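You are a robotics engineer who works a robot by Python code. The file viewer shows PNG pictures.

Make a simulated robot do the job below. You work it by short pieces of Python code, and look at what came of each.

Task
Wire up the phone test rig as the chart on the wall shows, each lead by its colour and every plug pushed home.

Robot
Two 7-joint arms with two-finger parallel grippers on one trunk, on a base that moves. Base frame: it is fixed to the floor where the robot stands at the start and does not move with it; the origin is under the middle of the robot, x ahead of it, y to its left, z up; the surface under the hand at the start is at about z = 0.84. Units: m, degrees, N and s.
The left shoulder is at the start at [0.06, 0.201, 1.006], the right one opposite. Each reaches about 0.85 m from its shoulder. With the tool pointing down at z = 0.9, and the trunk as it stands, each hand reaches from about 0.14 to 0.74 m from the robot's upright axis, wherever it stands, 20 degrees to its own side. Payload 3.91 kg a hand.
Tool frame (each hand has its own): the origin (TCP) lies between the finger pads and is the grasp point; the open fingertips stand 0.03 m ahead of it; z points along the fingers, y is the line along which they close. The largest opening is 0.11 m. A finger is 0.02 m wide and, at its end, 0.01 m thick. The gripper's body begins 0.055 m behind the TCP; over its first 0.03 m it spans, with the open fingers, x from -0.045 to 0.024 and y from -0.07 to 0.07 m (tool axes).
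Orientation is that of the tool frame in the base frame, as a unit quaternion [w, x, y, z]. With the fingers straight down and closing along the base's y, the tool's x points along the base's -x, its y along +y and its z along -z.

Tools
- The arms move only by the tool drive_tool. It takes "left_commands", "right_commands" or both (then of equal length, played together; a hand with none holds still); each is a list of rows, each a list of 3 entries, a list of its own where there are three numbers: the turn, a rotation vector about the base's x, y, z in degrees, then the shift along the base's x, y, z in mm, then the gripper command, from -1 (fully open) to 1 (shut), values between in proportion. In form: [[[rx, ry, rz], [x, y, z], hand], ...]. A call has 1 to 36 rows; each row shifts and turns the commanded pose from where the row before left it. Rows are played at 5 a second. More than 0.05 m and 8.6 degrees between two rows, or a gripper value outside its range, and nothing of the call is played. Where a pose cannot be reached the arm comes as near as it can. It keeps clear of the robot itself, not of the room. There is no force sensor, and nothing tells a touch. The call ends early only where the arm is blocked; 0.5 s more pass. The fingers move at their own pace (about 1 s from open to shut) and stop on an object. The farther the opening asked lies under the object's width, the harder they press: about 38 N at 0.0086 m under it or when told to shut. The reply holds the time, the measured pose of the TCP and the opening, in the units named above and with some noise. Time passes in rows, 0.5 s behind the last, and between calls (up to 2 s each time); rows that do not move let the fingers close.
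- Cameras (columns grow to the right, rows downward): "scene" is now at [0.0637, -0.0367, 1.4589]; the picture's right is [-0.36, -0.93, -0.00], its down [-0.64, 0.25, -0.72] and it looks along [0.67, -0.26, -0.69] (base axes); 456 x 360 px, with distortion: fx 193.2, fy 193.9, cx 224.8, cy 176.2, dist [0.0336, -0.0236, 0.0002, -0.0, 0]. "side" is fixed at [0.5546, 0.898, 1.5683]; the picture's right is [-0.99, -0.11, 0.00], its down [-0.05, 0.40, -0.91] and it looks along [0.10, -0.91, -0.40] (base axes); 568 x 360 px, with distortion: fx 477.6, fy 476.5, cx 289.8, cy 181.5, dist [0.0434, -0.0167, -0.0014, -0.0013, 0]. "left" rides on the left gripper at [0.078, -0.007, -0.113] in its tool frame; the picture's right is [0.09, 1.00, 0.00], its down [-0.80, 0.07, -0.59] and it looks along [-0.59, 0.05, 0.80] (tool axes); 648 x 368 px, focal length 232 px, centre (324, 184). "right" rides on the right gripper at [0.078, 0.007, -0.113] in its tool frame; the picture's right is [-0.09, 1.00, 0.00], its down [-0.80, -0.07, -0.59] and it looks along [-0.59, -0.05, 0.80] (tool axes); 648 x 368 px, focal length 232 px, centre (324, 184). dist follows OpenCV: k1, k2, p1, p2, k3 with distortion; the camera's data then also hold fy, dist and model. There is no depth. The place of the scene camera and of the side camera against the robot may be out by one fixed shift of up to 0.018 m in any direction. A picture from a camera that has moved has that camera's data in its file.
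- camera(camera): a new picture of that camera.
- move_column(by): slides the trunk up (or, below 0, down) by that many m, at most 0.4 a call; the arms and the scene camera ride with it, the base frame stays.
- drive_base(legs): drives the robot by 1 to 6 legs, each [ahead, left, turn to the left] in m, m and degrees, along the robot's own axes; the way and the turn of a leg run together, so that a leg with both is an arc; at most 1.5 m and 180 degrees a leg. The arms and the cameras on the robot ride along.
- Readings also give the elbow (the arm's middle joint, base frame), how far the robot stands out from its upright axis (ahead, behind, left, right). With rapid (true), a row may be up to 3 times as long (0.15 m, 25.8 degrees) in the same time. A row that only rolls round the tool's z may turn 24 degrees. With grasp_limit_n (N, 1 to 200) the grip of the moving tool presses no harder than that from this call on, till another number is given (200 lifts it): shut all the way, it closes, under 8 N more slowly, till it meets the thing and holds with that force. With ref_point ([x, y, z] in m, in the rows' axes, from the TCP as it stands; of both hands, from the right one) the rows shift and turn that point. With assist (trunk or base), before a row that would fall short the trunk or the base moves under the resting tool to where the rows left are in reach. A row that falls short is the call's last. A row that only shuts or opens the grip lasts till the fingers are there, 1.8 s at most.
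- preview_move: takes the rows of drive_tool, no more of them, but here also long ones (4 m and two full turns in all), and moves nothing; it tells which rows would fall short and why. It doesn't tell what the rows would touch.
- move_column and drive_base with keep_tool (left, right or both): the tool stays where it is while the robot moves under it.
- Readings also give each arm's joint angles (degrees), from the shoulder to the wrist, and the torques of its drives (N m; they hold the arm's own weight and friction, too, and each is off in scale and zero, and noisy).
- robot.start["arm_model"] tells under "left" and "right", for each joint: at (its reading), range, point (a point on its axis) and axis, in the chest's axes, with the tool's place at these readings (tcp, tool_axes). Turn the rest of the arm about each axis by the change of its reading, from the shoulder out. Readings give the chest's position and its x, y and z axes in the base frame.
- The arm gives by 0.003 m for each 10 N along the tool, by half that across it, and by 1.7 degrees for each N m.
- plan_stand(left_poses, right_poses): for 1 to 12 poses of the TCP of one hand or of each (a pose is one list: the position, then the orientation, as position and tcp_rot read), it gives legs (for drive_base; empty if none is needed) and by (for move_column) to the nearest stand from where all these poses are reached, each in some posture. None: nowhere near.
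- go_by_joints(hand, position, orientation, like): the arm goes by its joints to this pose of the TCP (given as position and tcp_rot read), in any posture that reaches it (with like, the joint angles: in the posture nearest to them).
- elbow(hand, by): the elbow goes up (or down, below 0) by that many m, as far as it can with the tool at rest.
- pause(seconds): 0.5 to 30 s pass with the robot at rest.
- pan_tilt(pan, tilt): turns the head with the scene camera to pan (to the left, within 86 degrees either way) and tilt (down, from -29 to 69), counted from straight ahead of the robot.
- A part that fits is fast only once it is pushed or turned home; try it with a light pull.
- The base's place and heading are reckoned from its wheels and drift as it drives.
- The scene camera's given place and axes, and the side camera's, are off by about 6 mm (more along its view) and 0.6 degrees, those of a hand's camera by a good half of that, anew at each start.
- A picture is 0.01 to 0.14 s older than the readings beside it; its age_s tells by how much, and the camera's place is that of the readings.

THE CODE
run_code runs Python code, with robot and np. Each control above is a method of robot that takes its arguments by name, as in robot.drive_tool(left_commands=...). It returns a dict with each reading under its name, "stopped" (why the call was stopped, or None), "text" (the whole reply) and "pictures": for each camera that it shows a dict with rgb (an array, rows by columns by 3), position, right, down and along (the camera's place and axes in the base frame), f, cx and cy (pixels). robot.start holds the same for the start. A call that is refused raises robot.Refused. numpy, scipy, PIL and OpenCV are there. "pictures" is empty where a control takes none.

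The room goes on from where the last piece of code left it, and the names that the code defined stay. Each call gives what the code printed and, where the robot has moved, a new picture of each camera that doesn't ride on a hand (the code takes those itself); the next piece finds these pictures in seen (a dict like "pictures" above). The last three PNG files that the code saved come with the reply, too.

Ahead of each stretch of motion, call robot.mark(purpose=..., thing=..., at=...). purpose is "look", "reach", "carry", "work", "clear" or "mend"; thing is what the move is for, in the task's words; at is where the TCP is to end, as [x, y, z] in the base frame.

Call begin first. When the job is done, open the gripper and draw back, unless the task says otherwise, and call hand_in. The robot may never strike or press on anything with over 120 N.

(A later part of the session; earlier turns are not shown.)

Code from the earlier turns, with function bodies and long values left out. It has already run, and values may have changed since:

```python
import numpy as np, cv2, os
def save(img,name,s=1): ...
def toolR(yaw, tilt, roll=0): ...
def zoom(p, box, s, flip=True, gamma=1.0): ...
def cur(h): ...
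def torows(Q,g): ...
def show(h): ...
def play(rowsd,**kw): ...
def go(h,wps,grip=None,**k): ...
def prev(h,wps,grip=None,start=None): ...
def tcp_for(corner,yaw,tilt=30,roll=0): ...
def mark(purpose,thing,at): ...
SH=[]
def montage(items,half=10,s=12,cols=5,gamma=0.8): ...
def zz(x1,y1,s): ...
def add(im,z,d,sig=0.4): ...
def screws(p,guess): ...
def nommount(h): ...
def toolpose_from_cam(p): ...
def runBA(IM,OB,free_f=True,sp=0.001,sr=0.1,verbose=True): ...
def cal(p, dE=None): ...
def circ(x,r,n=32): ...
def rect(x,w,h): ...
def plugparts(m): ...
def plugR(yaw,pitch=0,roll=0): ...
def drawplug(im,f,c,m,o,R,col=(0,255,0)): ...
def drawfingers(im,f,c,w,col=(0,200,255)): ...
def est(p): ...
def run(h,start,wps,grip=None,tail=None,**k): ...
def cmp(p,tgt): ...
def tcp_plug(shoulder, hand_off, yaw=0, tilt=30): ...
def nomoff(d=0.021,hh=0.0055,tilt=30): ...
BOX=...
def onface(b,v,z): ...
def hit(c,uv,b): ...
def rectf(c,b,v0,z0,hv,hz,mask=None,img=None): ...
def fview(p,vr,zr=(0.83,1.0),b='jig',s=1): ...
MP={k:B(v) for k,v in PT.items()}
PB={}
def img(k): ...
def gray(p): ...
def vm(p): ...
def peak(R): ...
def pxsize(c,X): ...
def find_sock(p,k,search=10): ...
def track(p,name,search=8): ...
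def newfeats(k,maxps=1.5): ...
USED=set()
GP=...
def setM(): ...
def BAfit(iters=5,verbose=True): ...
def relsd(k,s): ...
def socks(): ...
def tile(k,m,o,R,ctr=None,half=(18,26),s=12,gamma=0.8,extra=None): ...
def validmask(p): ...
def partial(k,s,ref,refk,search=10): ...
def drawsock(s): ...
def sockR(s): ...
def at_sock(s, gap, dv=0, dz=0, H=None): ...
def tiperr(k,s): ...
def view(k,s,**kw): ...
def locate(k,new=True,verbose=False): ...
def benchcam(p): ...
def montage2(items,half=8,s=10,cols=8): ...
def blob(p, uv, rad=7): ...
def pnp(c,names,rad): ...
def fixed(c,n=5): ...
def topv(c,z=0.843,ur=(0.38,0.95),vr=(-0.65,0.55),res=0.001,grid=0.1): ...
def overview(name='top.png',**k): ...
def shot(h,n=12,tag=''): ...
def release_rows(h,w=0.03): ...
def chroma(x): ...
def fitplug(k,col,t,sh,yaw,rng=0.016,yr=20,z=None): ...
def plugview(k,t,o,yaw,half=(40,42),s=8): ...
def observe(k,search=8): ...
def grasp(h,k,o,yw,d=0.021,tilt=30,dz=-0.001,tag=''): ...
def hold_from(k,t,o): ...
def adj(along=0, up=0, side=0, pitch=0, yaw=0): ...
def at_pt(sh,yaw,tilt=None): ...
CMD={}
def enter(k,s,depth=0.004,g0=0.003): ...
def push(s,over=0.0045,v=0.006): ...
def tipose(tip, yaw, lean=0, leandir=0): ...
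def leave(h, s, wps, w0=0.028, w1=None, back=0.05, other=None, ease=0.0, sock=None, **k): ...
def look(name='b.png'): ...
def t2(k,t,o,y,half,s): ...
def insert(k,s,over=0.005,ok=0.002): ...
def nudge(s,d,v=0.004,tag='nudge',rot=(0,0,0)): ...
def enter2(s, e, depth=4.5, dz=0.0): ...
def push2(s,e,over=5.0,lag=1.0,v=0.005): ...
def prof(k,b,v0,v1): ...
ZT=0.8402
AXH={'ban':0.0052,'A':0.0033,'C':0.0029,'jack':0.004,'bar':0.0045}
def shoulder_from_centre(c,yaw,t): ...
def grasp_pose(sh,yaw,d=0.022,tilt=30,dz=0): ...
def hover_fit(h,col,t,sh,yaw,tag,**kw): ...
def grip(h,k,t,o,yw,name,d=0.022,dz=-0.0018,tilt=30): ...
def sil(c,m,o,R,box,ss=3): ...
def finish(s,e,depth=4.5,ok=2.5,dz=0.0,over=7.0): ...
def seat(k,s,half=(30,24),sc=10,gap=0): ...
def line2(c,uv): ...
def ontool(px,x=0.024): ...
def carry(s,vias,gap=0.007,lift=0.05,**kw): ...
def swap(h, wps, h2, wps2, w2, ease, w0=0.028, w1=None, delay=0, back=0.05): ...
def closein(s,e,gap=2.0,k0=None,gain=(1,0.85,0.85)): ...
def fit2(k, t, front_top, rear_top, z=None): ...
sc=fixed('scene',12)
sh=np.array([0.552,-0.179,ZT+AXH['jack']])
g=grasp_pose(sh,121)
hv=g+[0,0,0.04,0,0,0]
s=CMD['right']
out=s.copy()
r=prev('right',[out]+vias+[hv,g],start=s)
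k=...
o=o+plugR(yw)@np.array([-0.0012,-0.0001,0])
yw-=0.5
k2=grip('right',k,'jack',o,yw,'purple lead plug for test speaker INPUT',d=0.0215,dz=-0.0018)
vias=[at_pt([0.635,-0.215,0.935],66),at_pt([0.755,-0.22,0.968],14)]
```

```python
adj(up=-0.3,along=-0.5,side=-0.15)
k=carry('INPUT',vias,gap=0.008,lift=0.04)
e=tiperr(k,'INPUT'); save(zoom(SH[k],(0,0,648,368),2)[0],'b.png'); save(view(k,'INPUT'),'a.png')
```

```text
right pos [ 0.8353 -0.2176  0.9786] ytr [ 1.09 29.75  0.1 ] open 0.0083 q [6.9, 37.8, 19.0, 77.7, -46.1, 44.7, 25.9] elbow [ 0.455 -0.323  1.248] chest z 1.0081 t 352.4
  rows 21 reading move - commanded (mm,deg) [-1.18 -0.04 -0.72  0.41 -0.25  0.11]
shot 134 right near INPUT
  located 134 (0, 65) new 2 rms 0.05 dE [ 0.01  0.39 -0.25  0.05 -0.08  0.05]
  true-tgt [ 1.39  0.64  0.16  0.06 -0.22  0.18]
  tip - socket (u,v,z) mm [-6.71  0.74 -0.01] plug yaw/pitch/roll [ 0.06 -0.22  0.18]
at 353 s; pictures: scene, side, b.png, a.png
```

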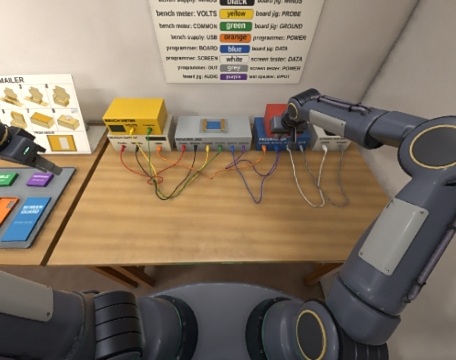

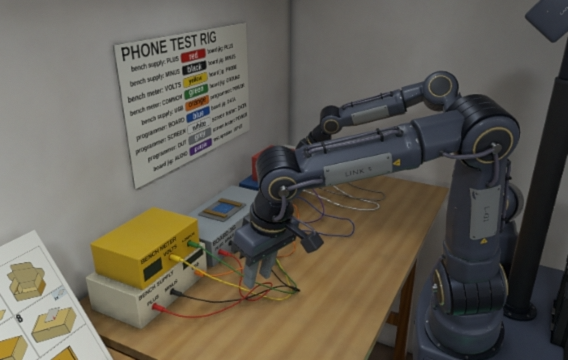

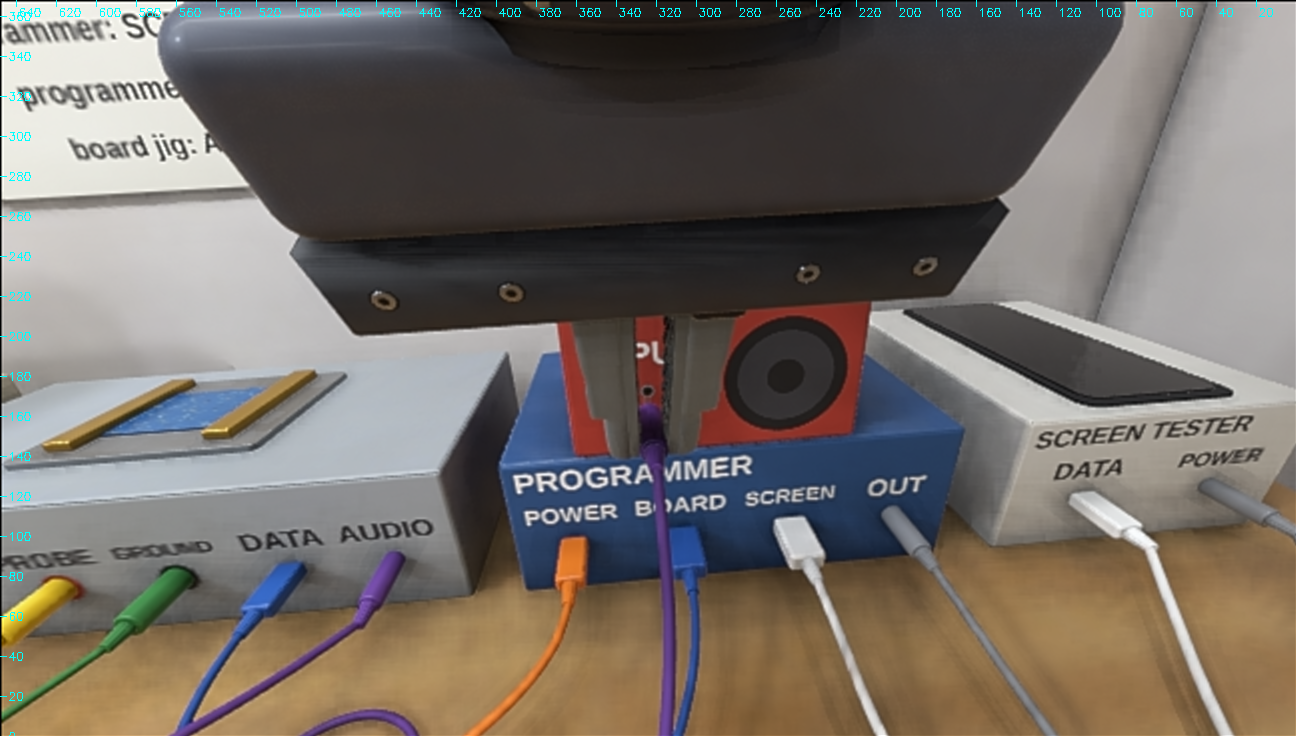

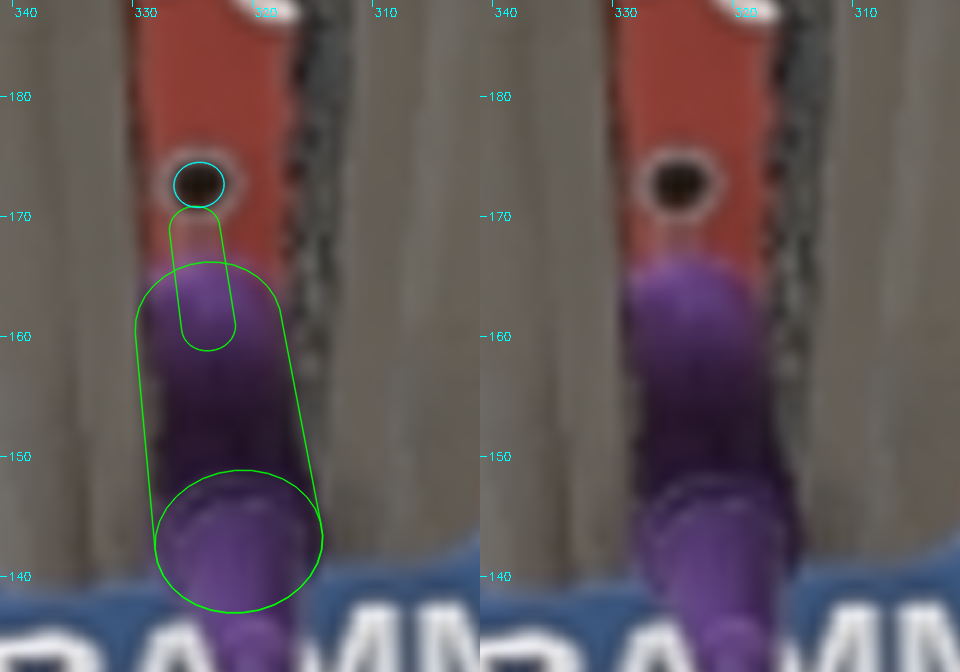

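```python
kI=k
save(np.vstack([np.hstack([seat(kI,s_,half=(26,22),sc=8) for s_ in ('jDATA','AUDIO','pPOWER','BOARD')]),np.hstack([seat(kI,s_,half=(26,22),sc=8) for s_ in ('SCREEN','OUT','tDATA','tPOWER')])]),'b.png')
k1,e=closein('INPUT',e,gap=2.0); save(view(k1,'INPUT'),'a.png')
```

```text
shot 135 right close INPUT
  located 135 (0, 65) new 0 rms 0.04 dE [ 0.33  0.79  0.98 -0.05 -0.04 -0.06]
  tip - socket (u,v,z) mm [-1.93 -0.42 -0.13] plug yaw/pitch/roll [ 0.08 -0.27  0.19]
at 353 s; pictures: scene, side, b.png, a.png
```

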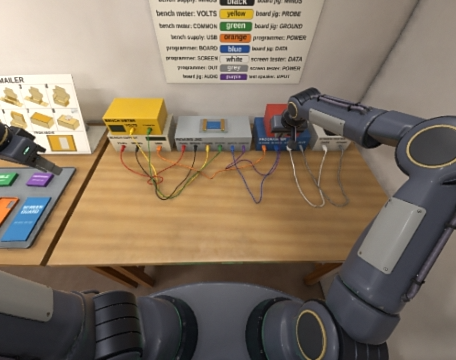

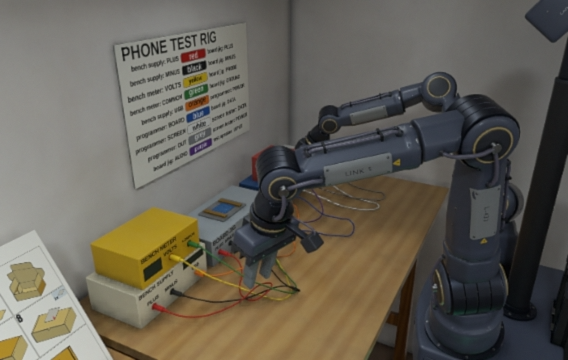

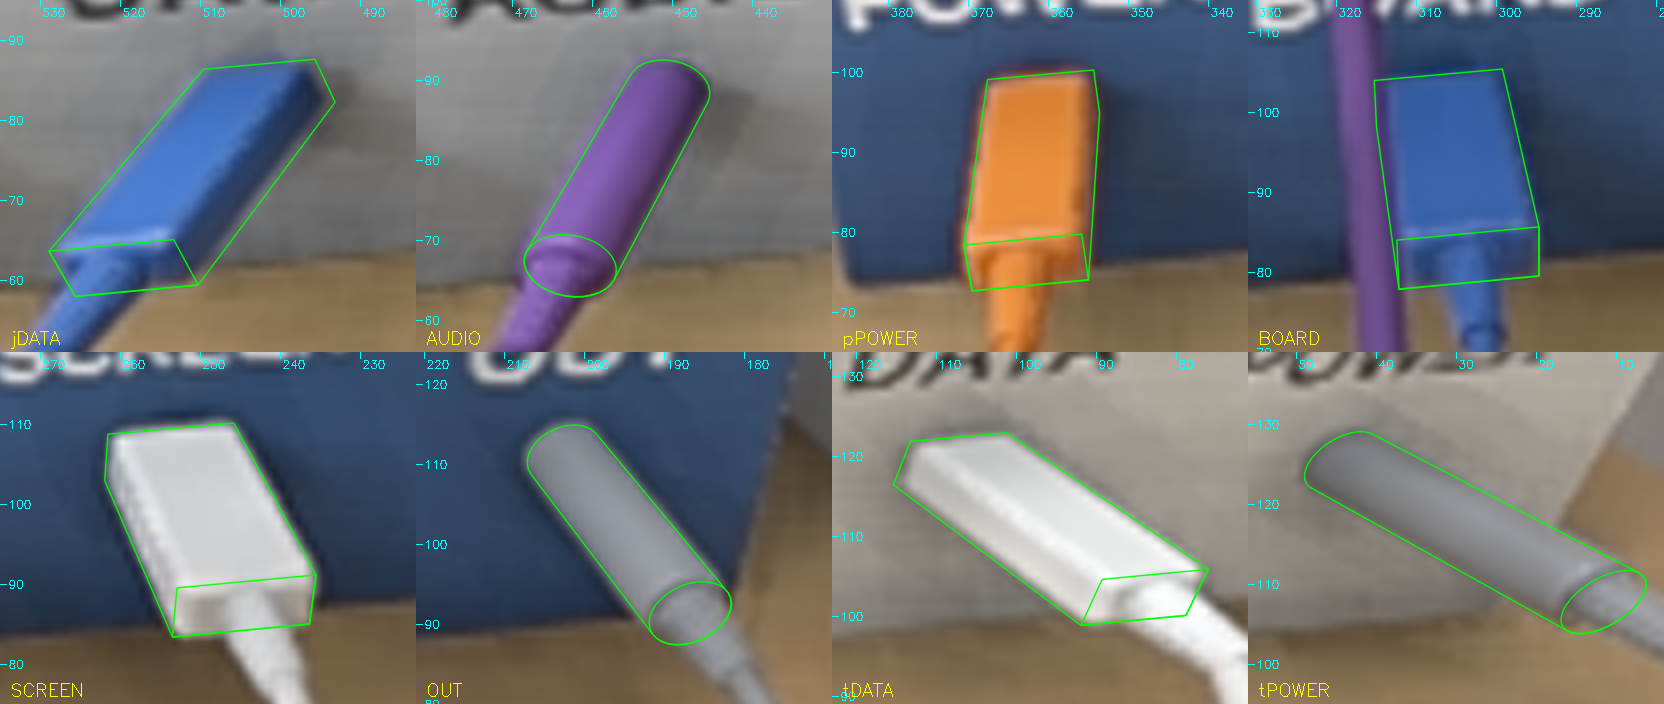

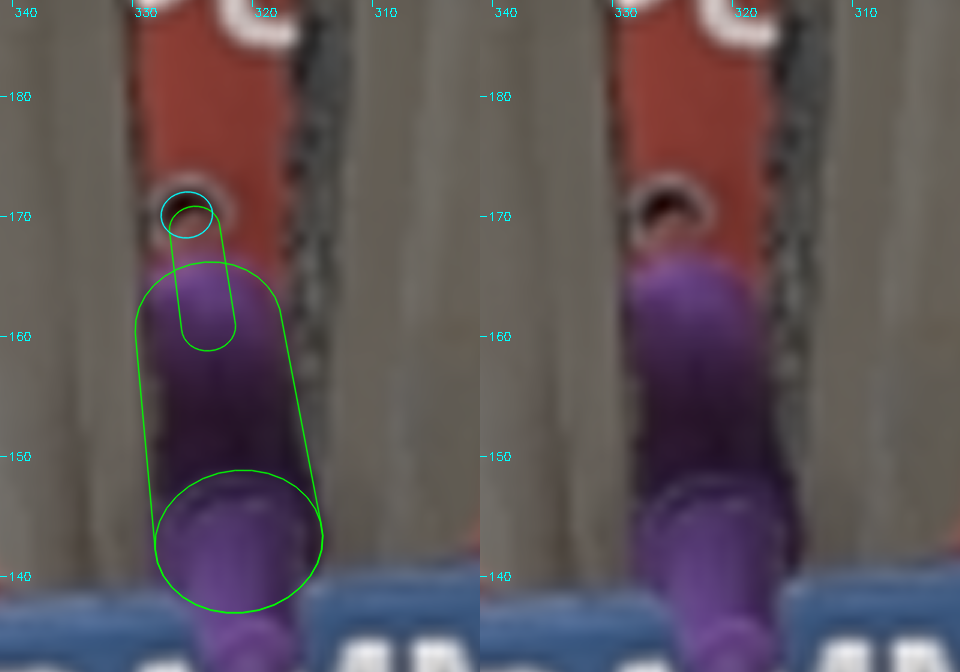

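```python
k1,k2,e=finish('INPUT',e*np.array([1,0.9,1]),depth=5.5,ok=2.8,dz=0.15,over=7.5)
if k2: save(np.vstack([zoom(SH[i],(170,90,420,225),4)[0] for i in (k1,k2)]),'b.png'); print({n:np.round(r,2).tolist() for (kk,n),r in GP['res'].items() if kk==k2 and np.abs(r).max()>0.2})
```

```text
shot 136 right enter INPUT
  located 136 (0, 67) new 0 rms 0.12 dE [ 0.01 -0.29  1.34  0.1  -0.03  0.03]
  dtorque [-1.16 -0.36  0.72 -0.73  0.13 -0.12 -0.06]
  tip - socket (u,v,z) mm [ 3.5   0.02 -0.66] plug yaw/pitch/roll [-0.48  0.05  0.08]
shot 137 right home INPUT
  located 137 (0, 62) new 0 rms 0.11 dE [-1.28  0.74 -0.25  0.02 -0.03 -0.05]
  dtorque [-0.67 -0.84  0.68 -6.17 -0.82 -3.1  -0.07]
  tip - socket (u,v,z) mm [13.96 -0.01 -0.58] plug yaw/pitch/roll [-0.14 -1.17 -0.12]
  lag along 6.5
{'f79': [0.25, -0.1], 'f93': [0.25, -0.08], 'f171': [0.0, -1.14]}
at 356 s; pictures: scene, side, a.png, b.png
```

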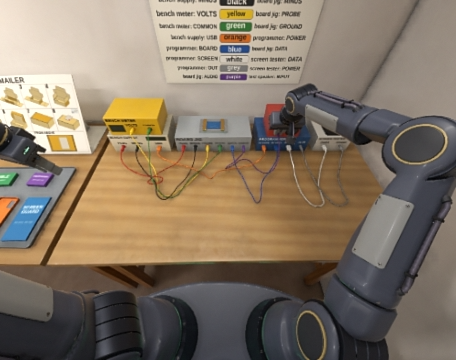

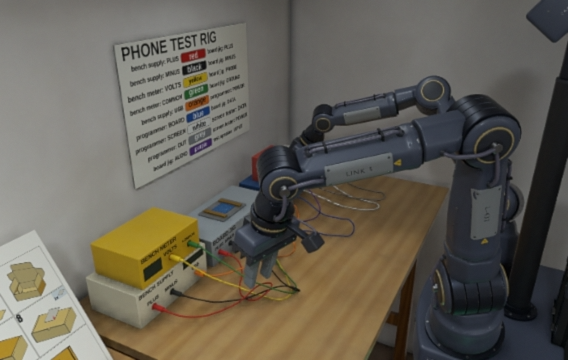

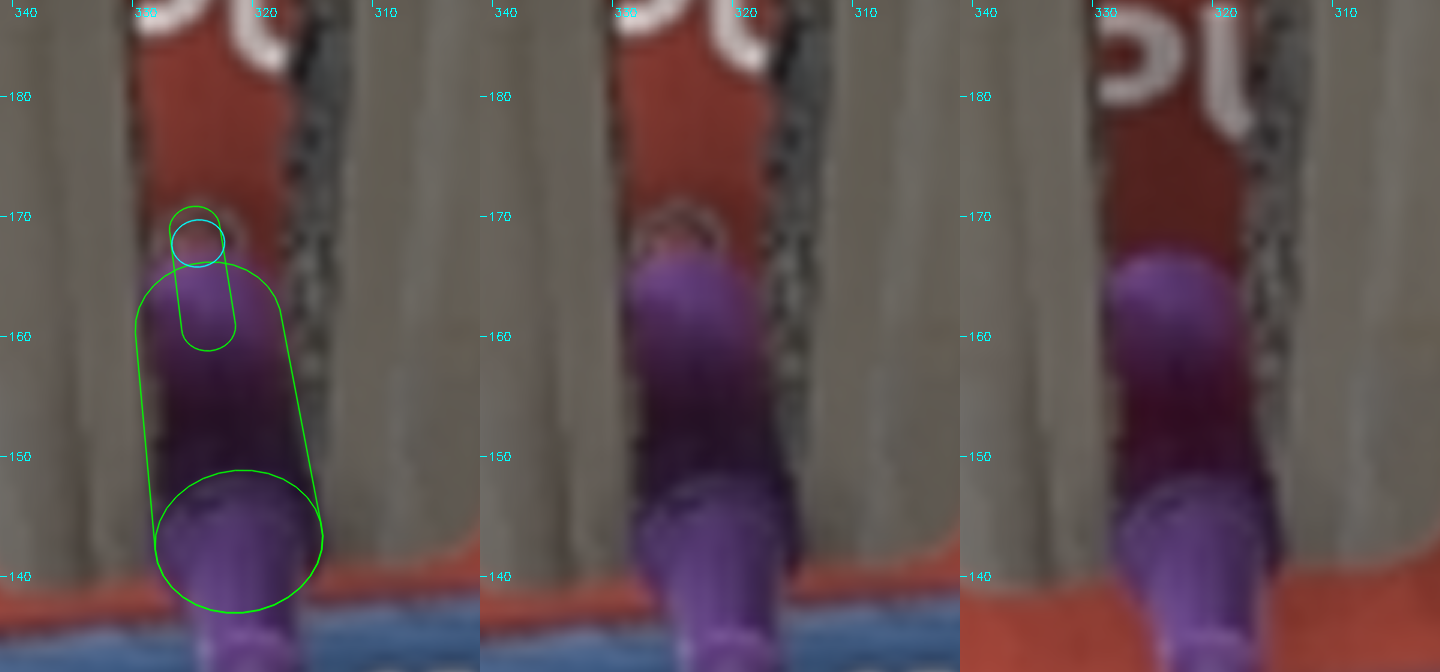

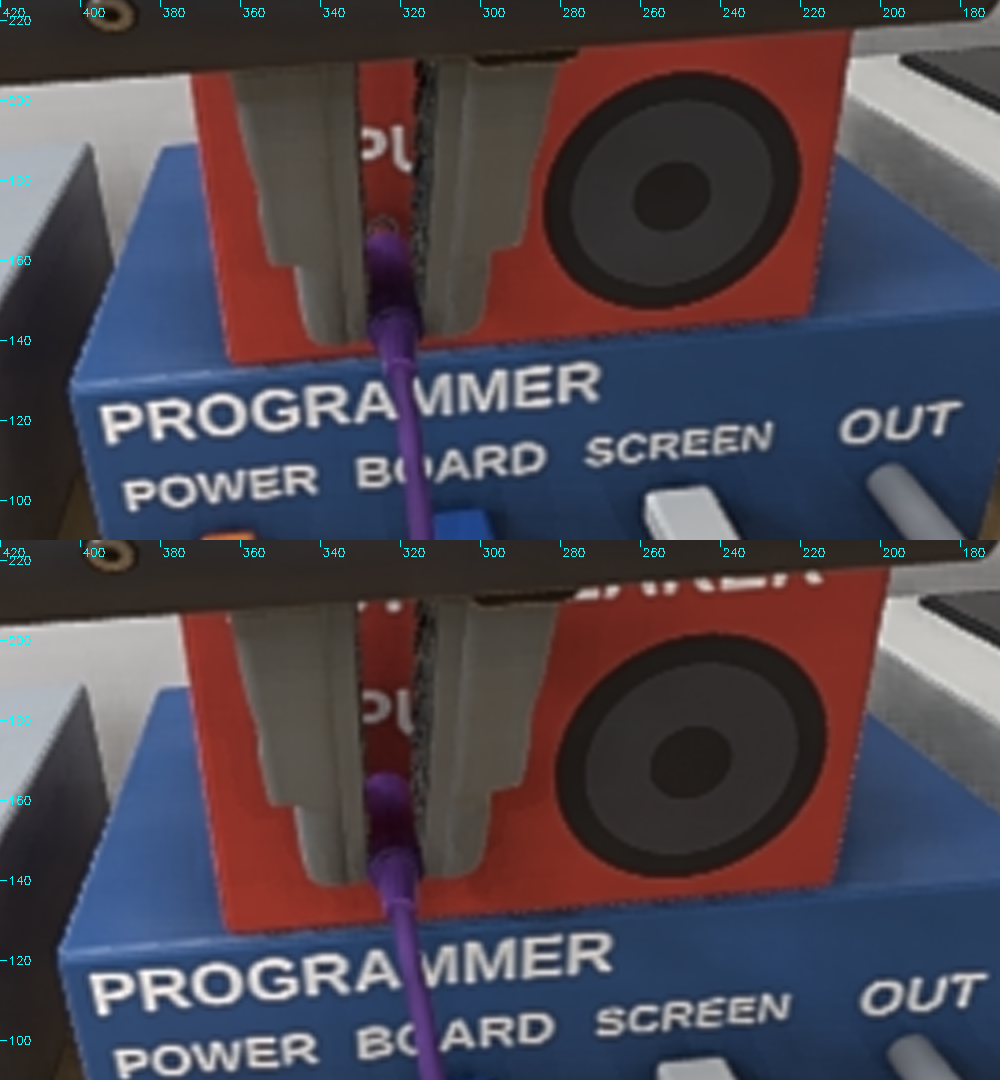

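```python
USED.add('INPUT')
restR=np.array([0.66,-0.38,1.08,0,28,0])
mark('clear','purple lead plug for test speaker INPUT',restR)
leave('right',CMD['right'],[np.array([0.745,-0.27,1.06,0,30,0]),restR],w0=0.026,w1=0.06,ease=0.009)
kR=shot('right',n=16,tag='final'); locate(kR,new=False); kL=shot('left',n=16,tag='final'); 
if sum(observe(kL,10))>=4: locate(kL,new=False)
save(np.vstack([zoom(SH[kR],(0,0,648,368),2)[0],zoom(SH[kL],(0,0,648,368),2)[0]]),'a.png')
save(np.hstack([seat(kR,'INPUT',half=(18,16),sc=14),seat(kR,'tPOWER',half=(18,16),sc=14),seat(kR,'AUDIO',half=(18,16),sc=14)]),'b.png')
overview()
```

```text
right pos [ 0.6612 -0.3793  1.0776] ytr [ 0.19 28.04  0.5 ] open 0.0602 q [31.1, 3.2, 18.7, 94.9, -14.7, 50.9, -12.5] elbow [ 0.265 -0.328  1.321] chest z 1.0076 t 359.9
shot 138 right final
  located 138 (0, 72) new 0 rms 0.11 dE [ 0.22 -1.05  0.24  0.01 -0.02 -0.04]
shot 139 left final
  located 139 (0, 9) new 0 rms 0.07 dE [-0.32 -0.42  0.6  -0.06 -0.01 -0.  ]
at 360 s; pictures: scene, side, a.png, b.png, top.png
```

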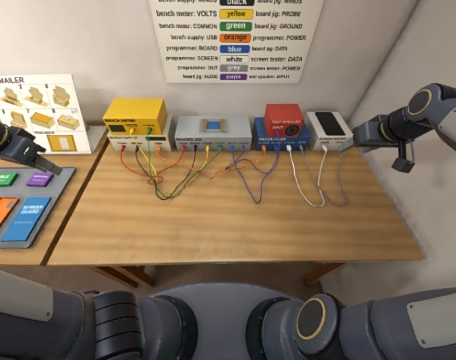

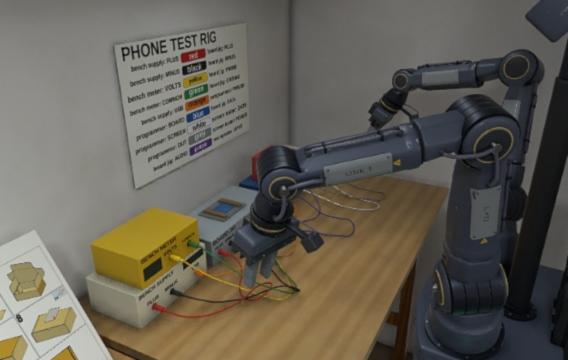

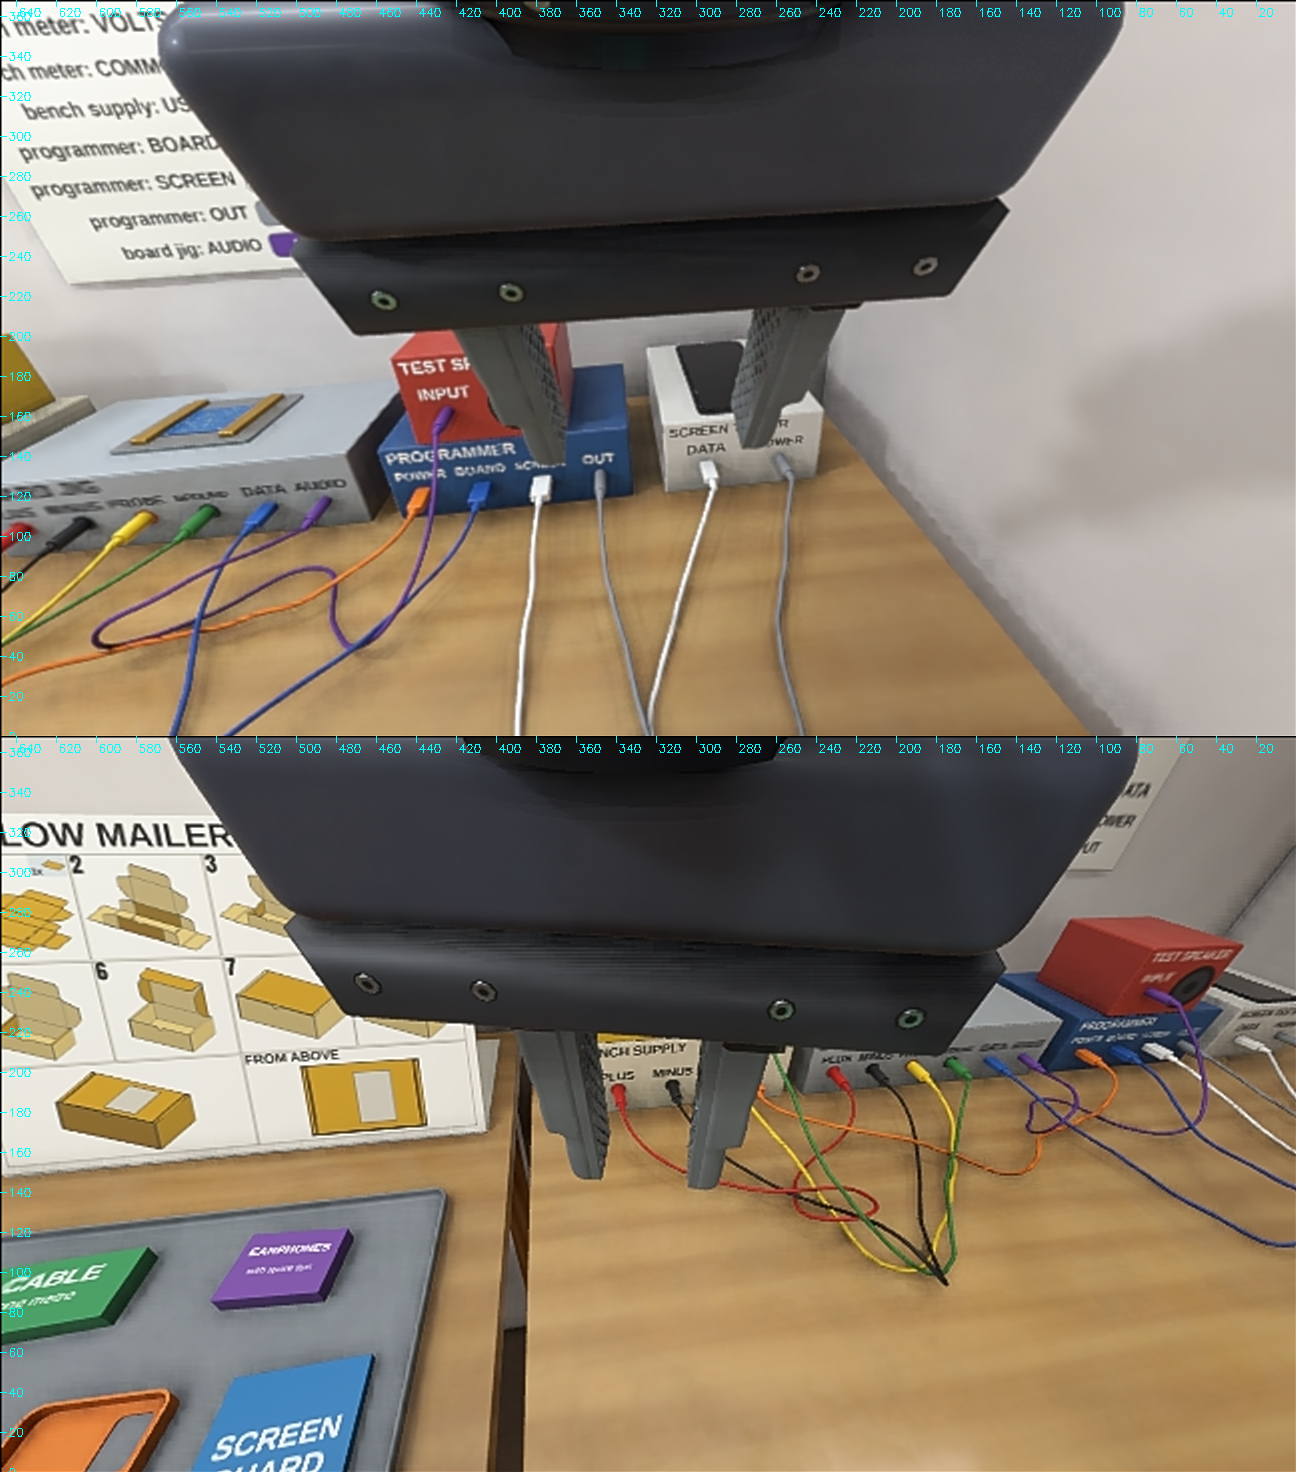

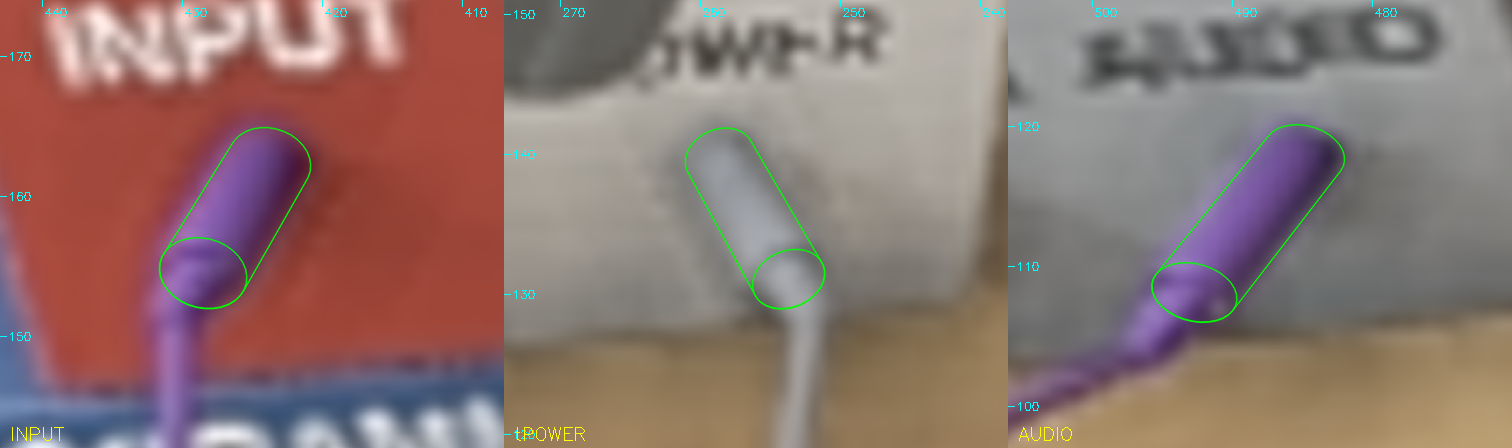

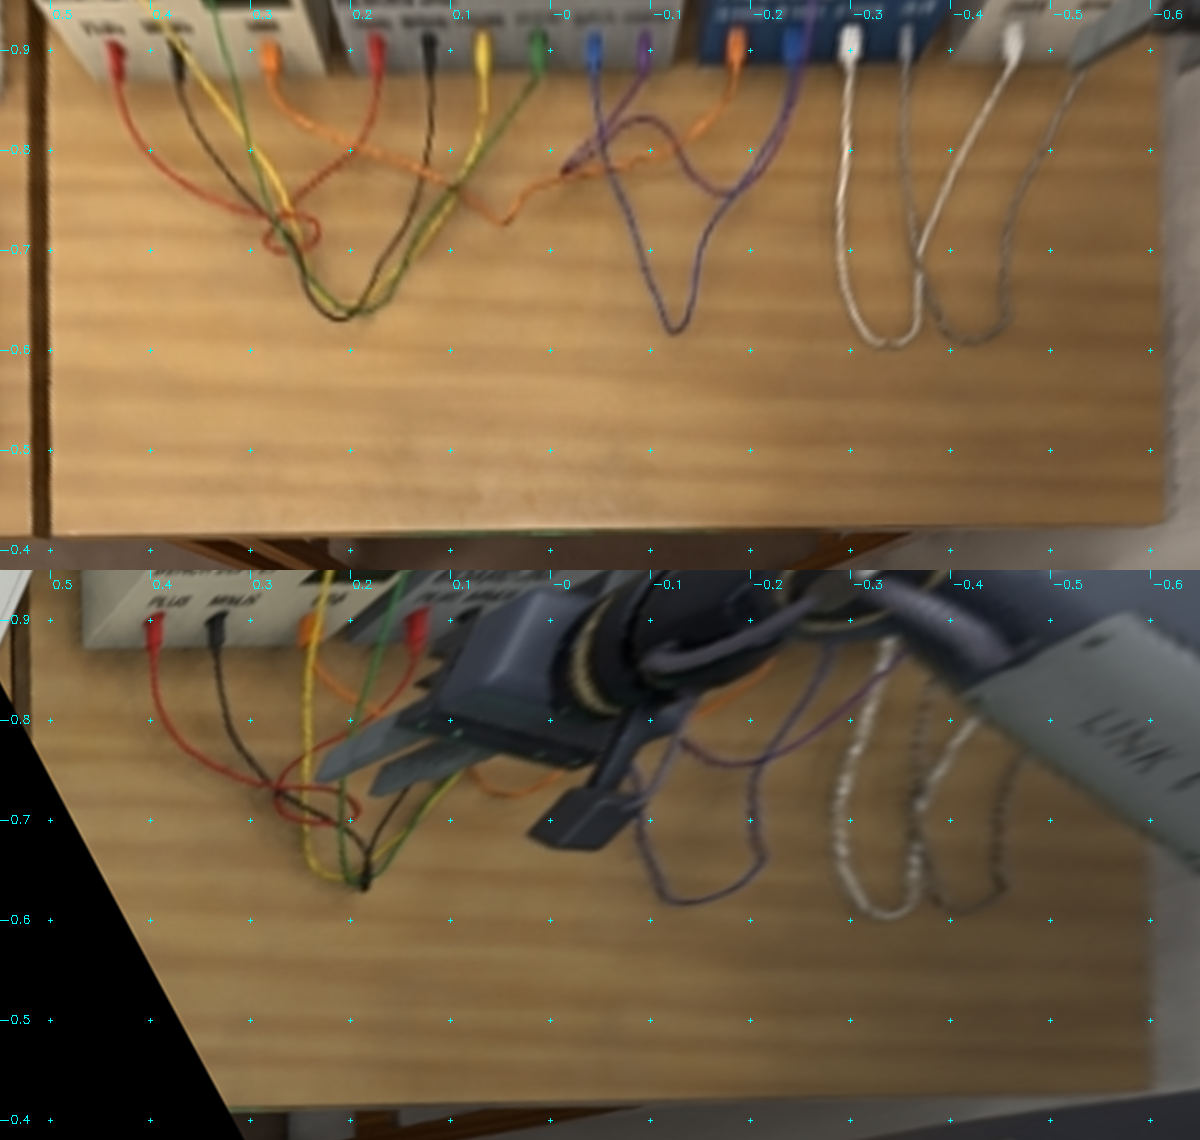

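```python
def seat2(k,s):
    try: return cv2.resize(seat(k,s,half=(24,16),sc=8),(384,256))
    except Exception as ex: return np.zeros((256,384,3),np.uint8)
rows=[[(112,'VOLTS'),(112,'COMMON'),(107,'VOLTS'),(118,'sUSB')],[(127,'GROUND'),(127,'PROBE'),(127,'jMINUS'),(118,'jPLUS')],[(kL,'sPLUS'),(kL,'sMINUS'),(kL,'jPLUS'),(kL,'GROUND')]]
save(np.vstack([np.hstack([seat2(*x) for x in r]) for r in rows]),'a.png')
sd=fixed('side',16); sc=fixed('scene',16)
a=cv2.resize(sd['rgb'][15:195,105:265],None,fx=5,fy=5,interpolation=cv2.INTER_CUBIC); b=cv2.resize(sc['rgb'][0:180,100:360],None,fx=5,fy=5,interpolation=cv2.INTER_CUBIC)
save(np.hstack([a,b]),'b.png')
save(cv2.resize(sd['rgb'][200:330,85:245],None,fx=7,fy=7,interpolation=cv2.INTER_CUBIC),'top.png')
```

```text
at 360 s; pictures: a.png, top.png
```

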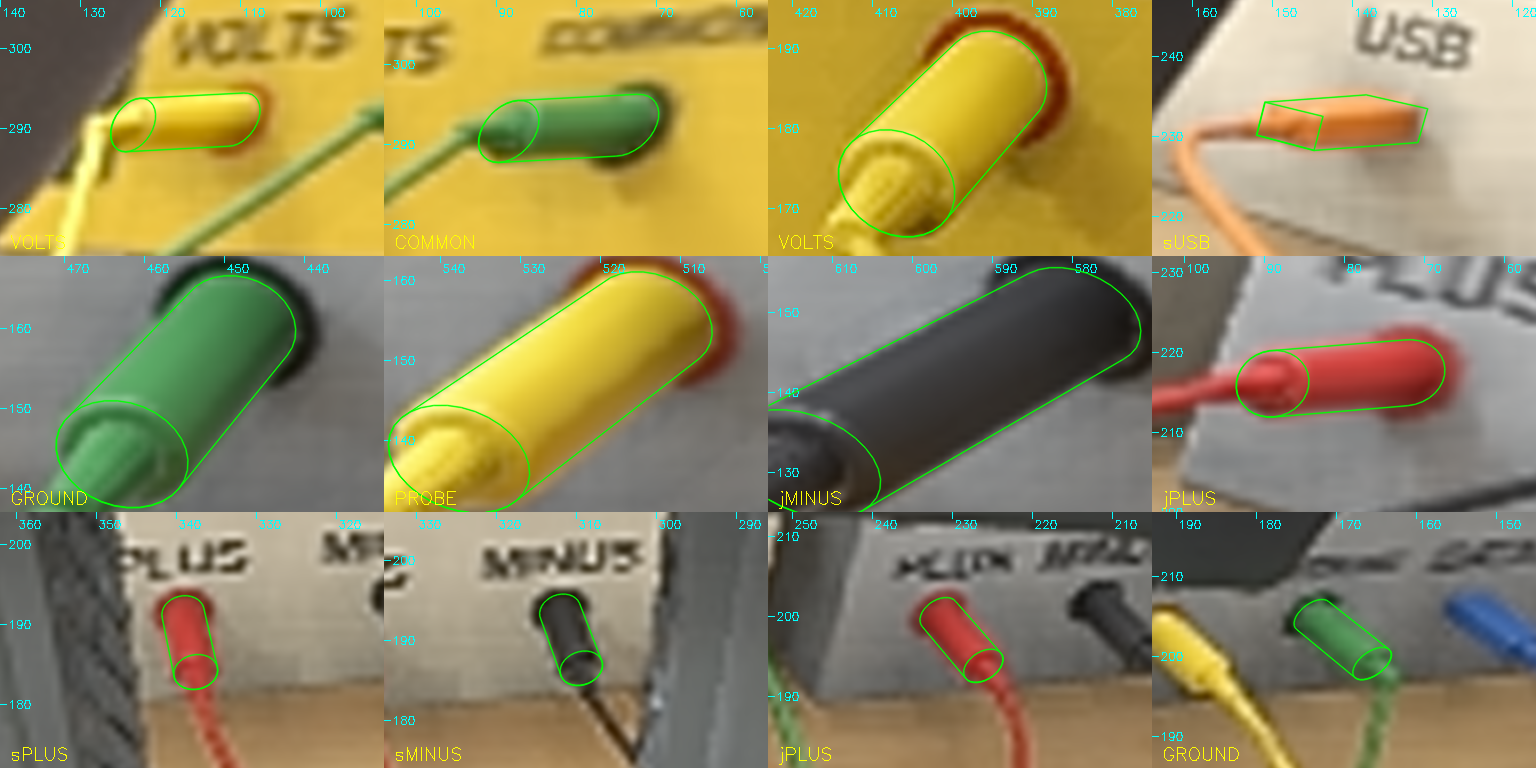

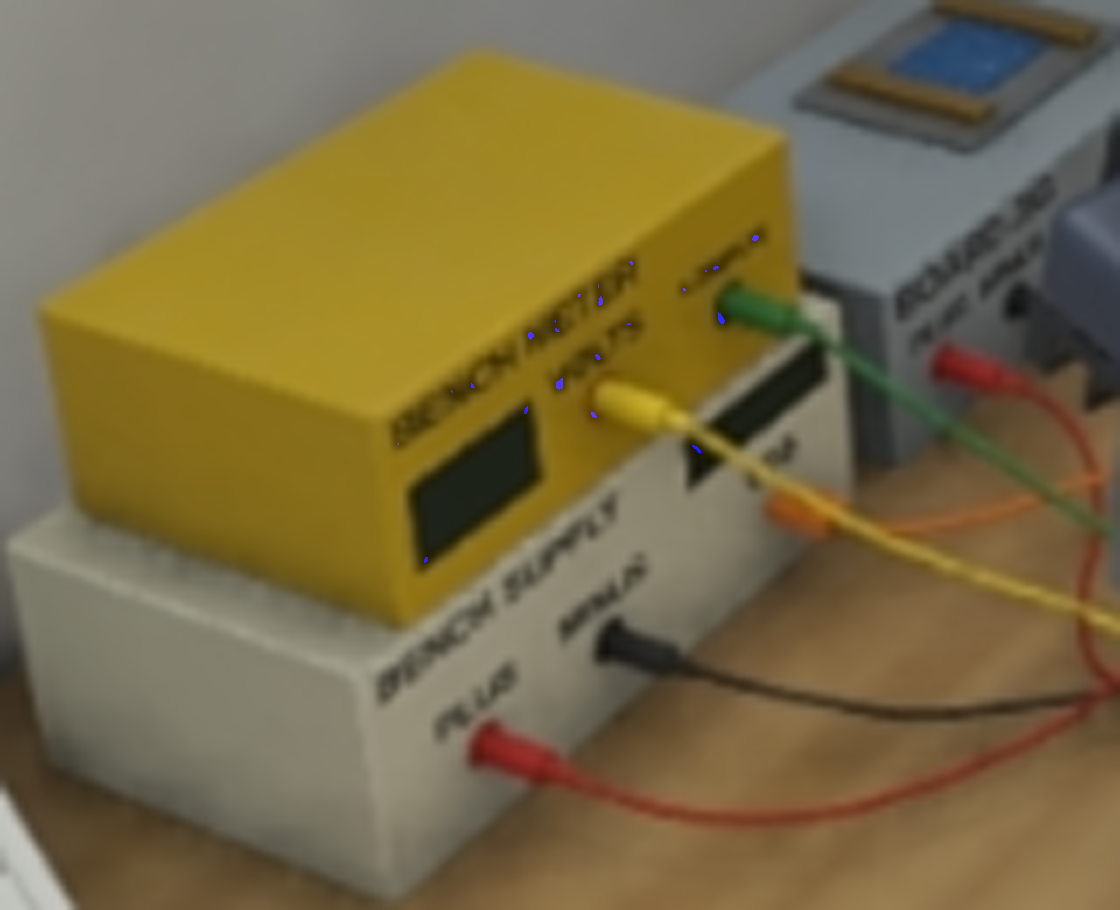

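```python
a=np.clip(cv2.resize(sd['rgb'][15:195,105:265].astype(np.float32),None,fx=4,fy=4,interpolation=cv2.INTER_CUBIC)*1.4,0,255).astype(np.uint8)
b=np.clip(cv2.resize(sc['rgb'][0:90,140:330].astype(np.float32),None,fx=4,fy=4,interpolation=cv2.INTER_CUBIC),0,255).astype(np.uint8)
save(a,'c1.png'); save(b,'c2.png')
```

```text
at 360 s; pictures: c1.png, c2.png
```

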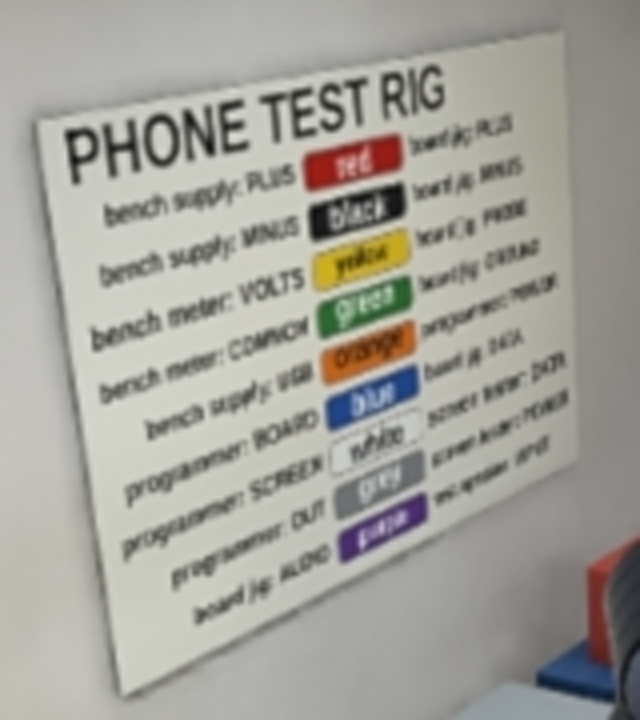

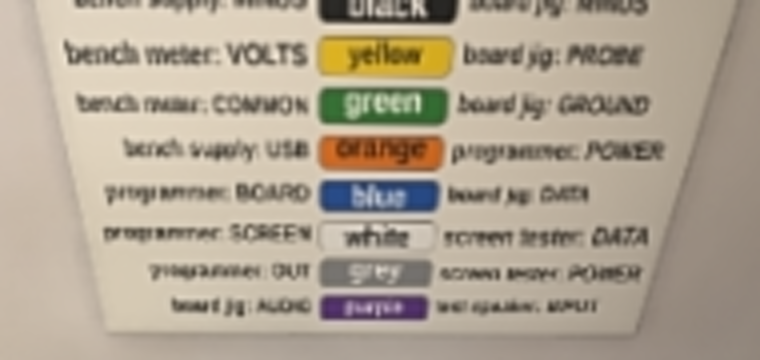

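Request:
hand_in()

```text
Handed in.
```

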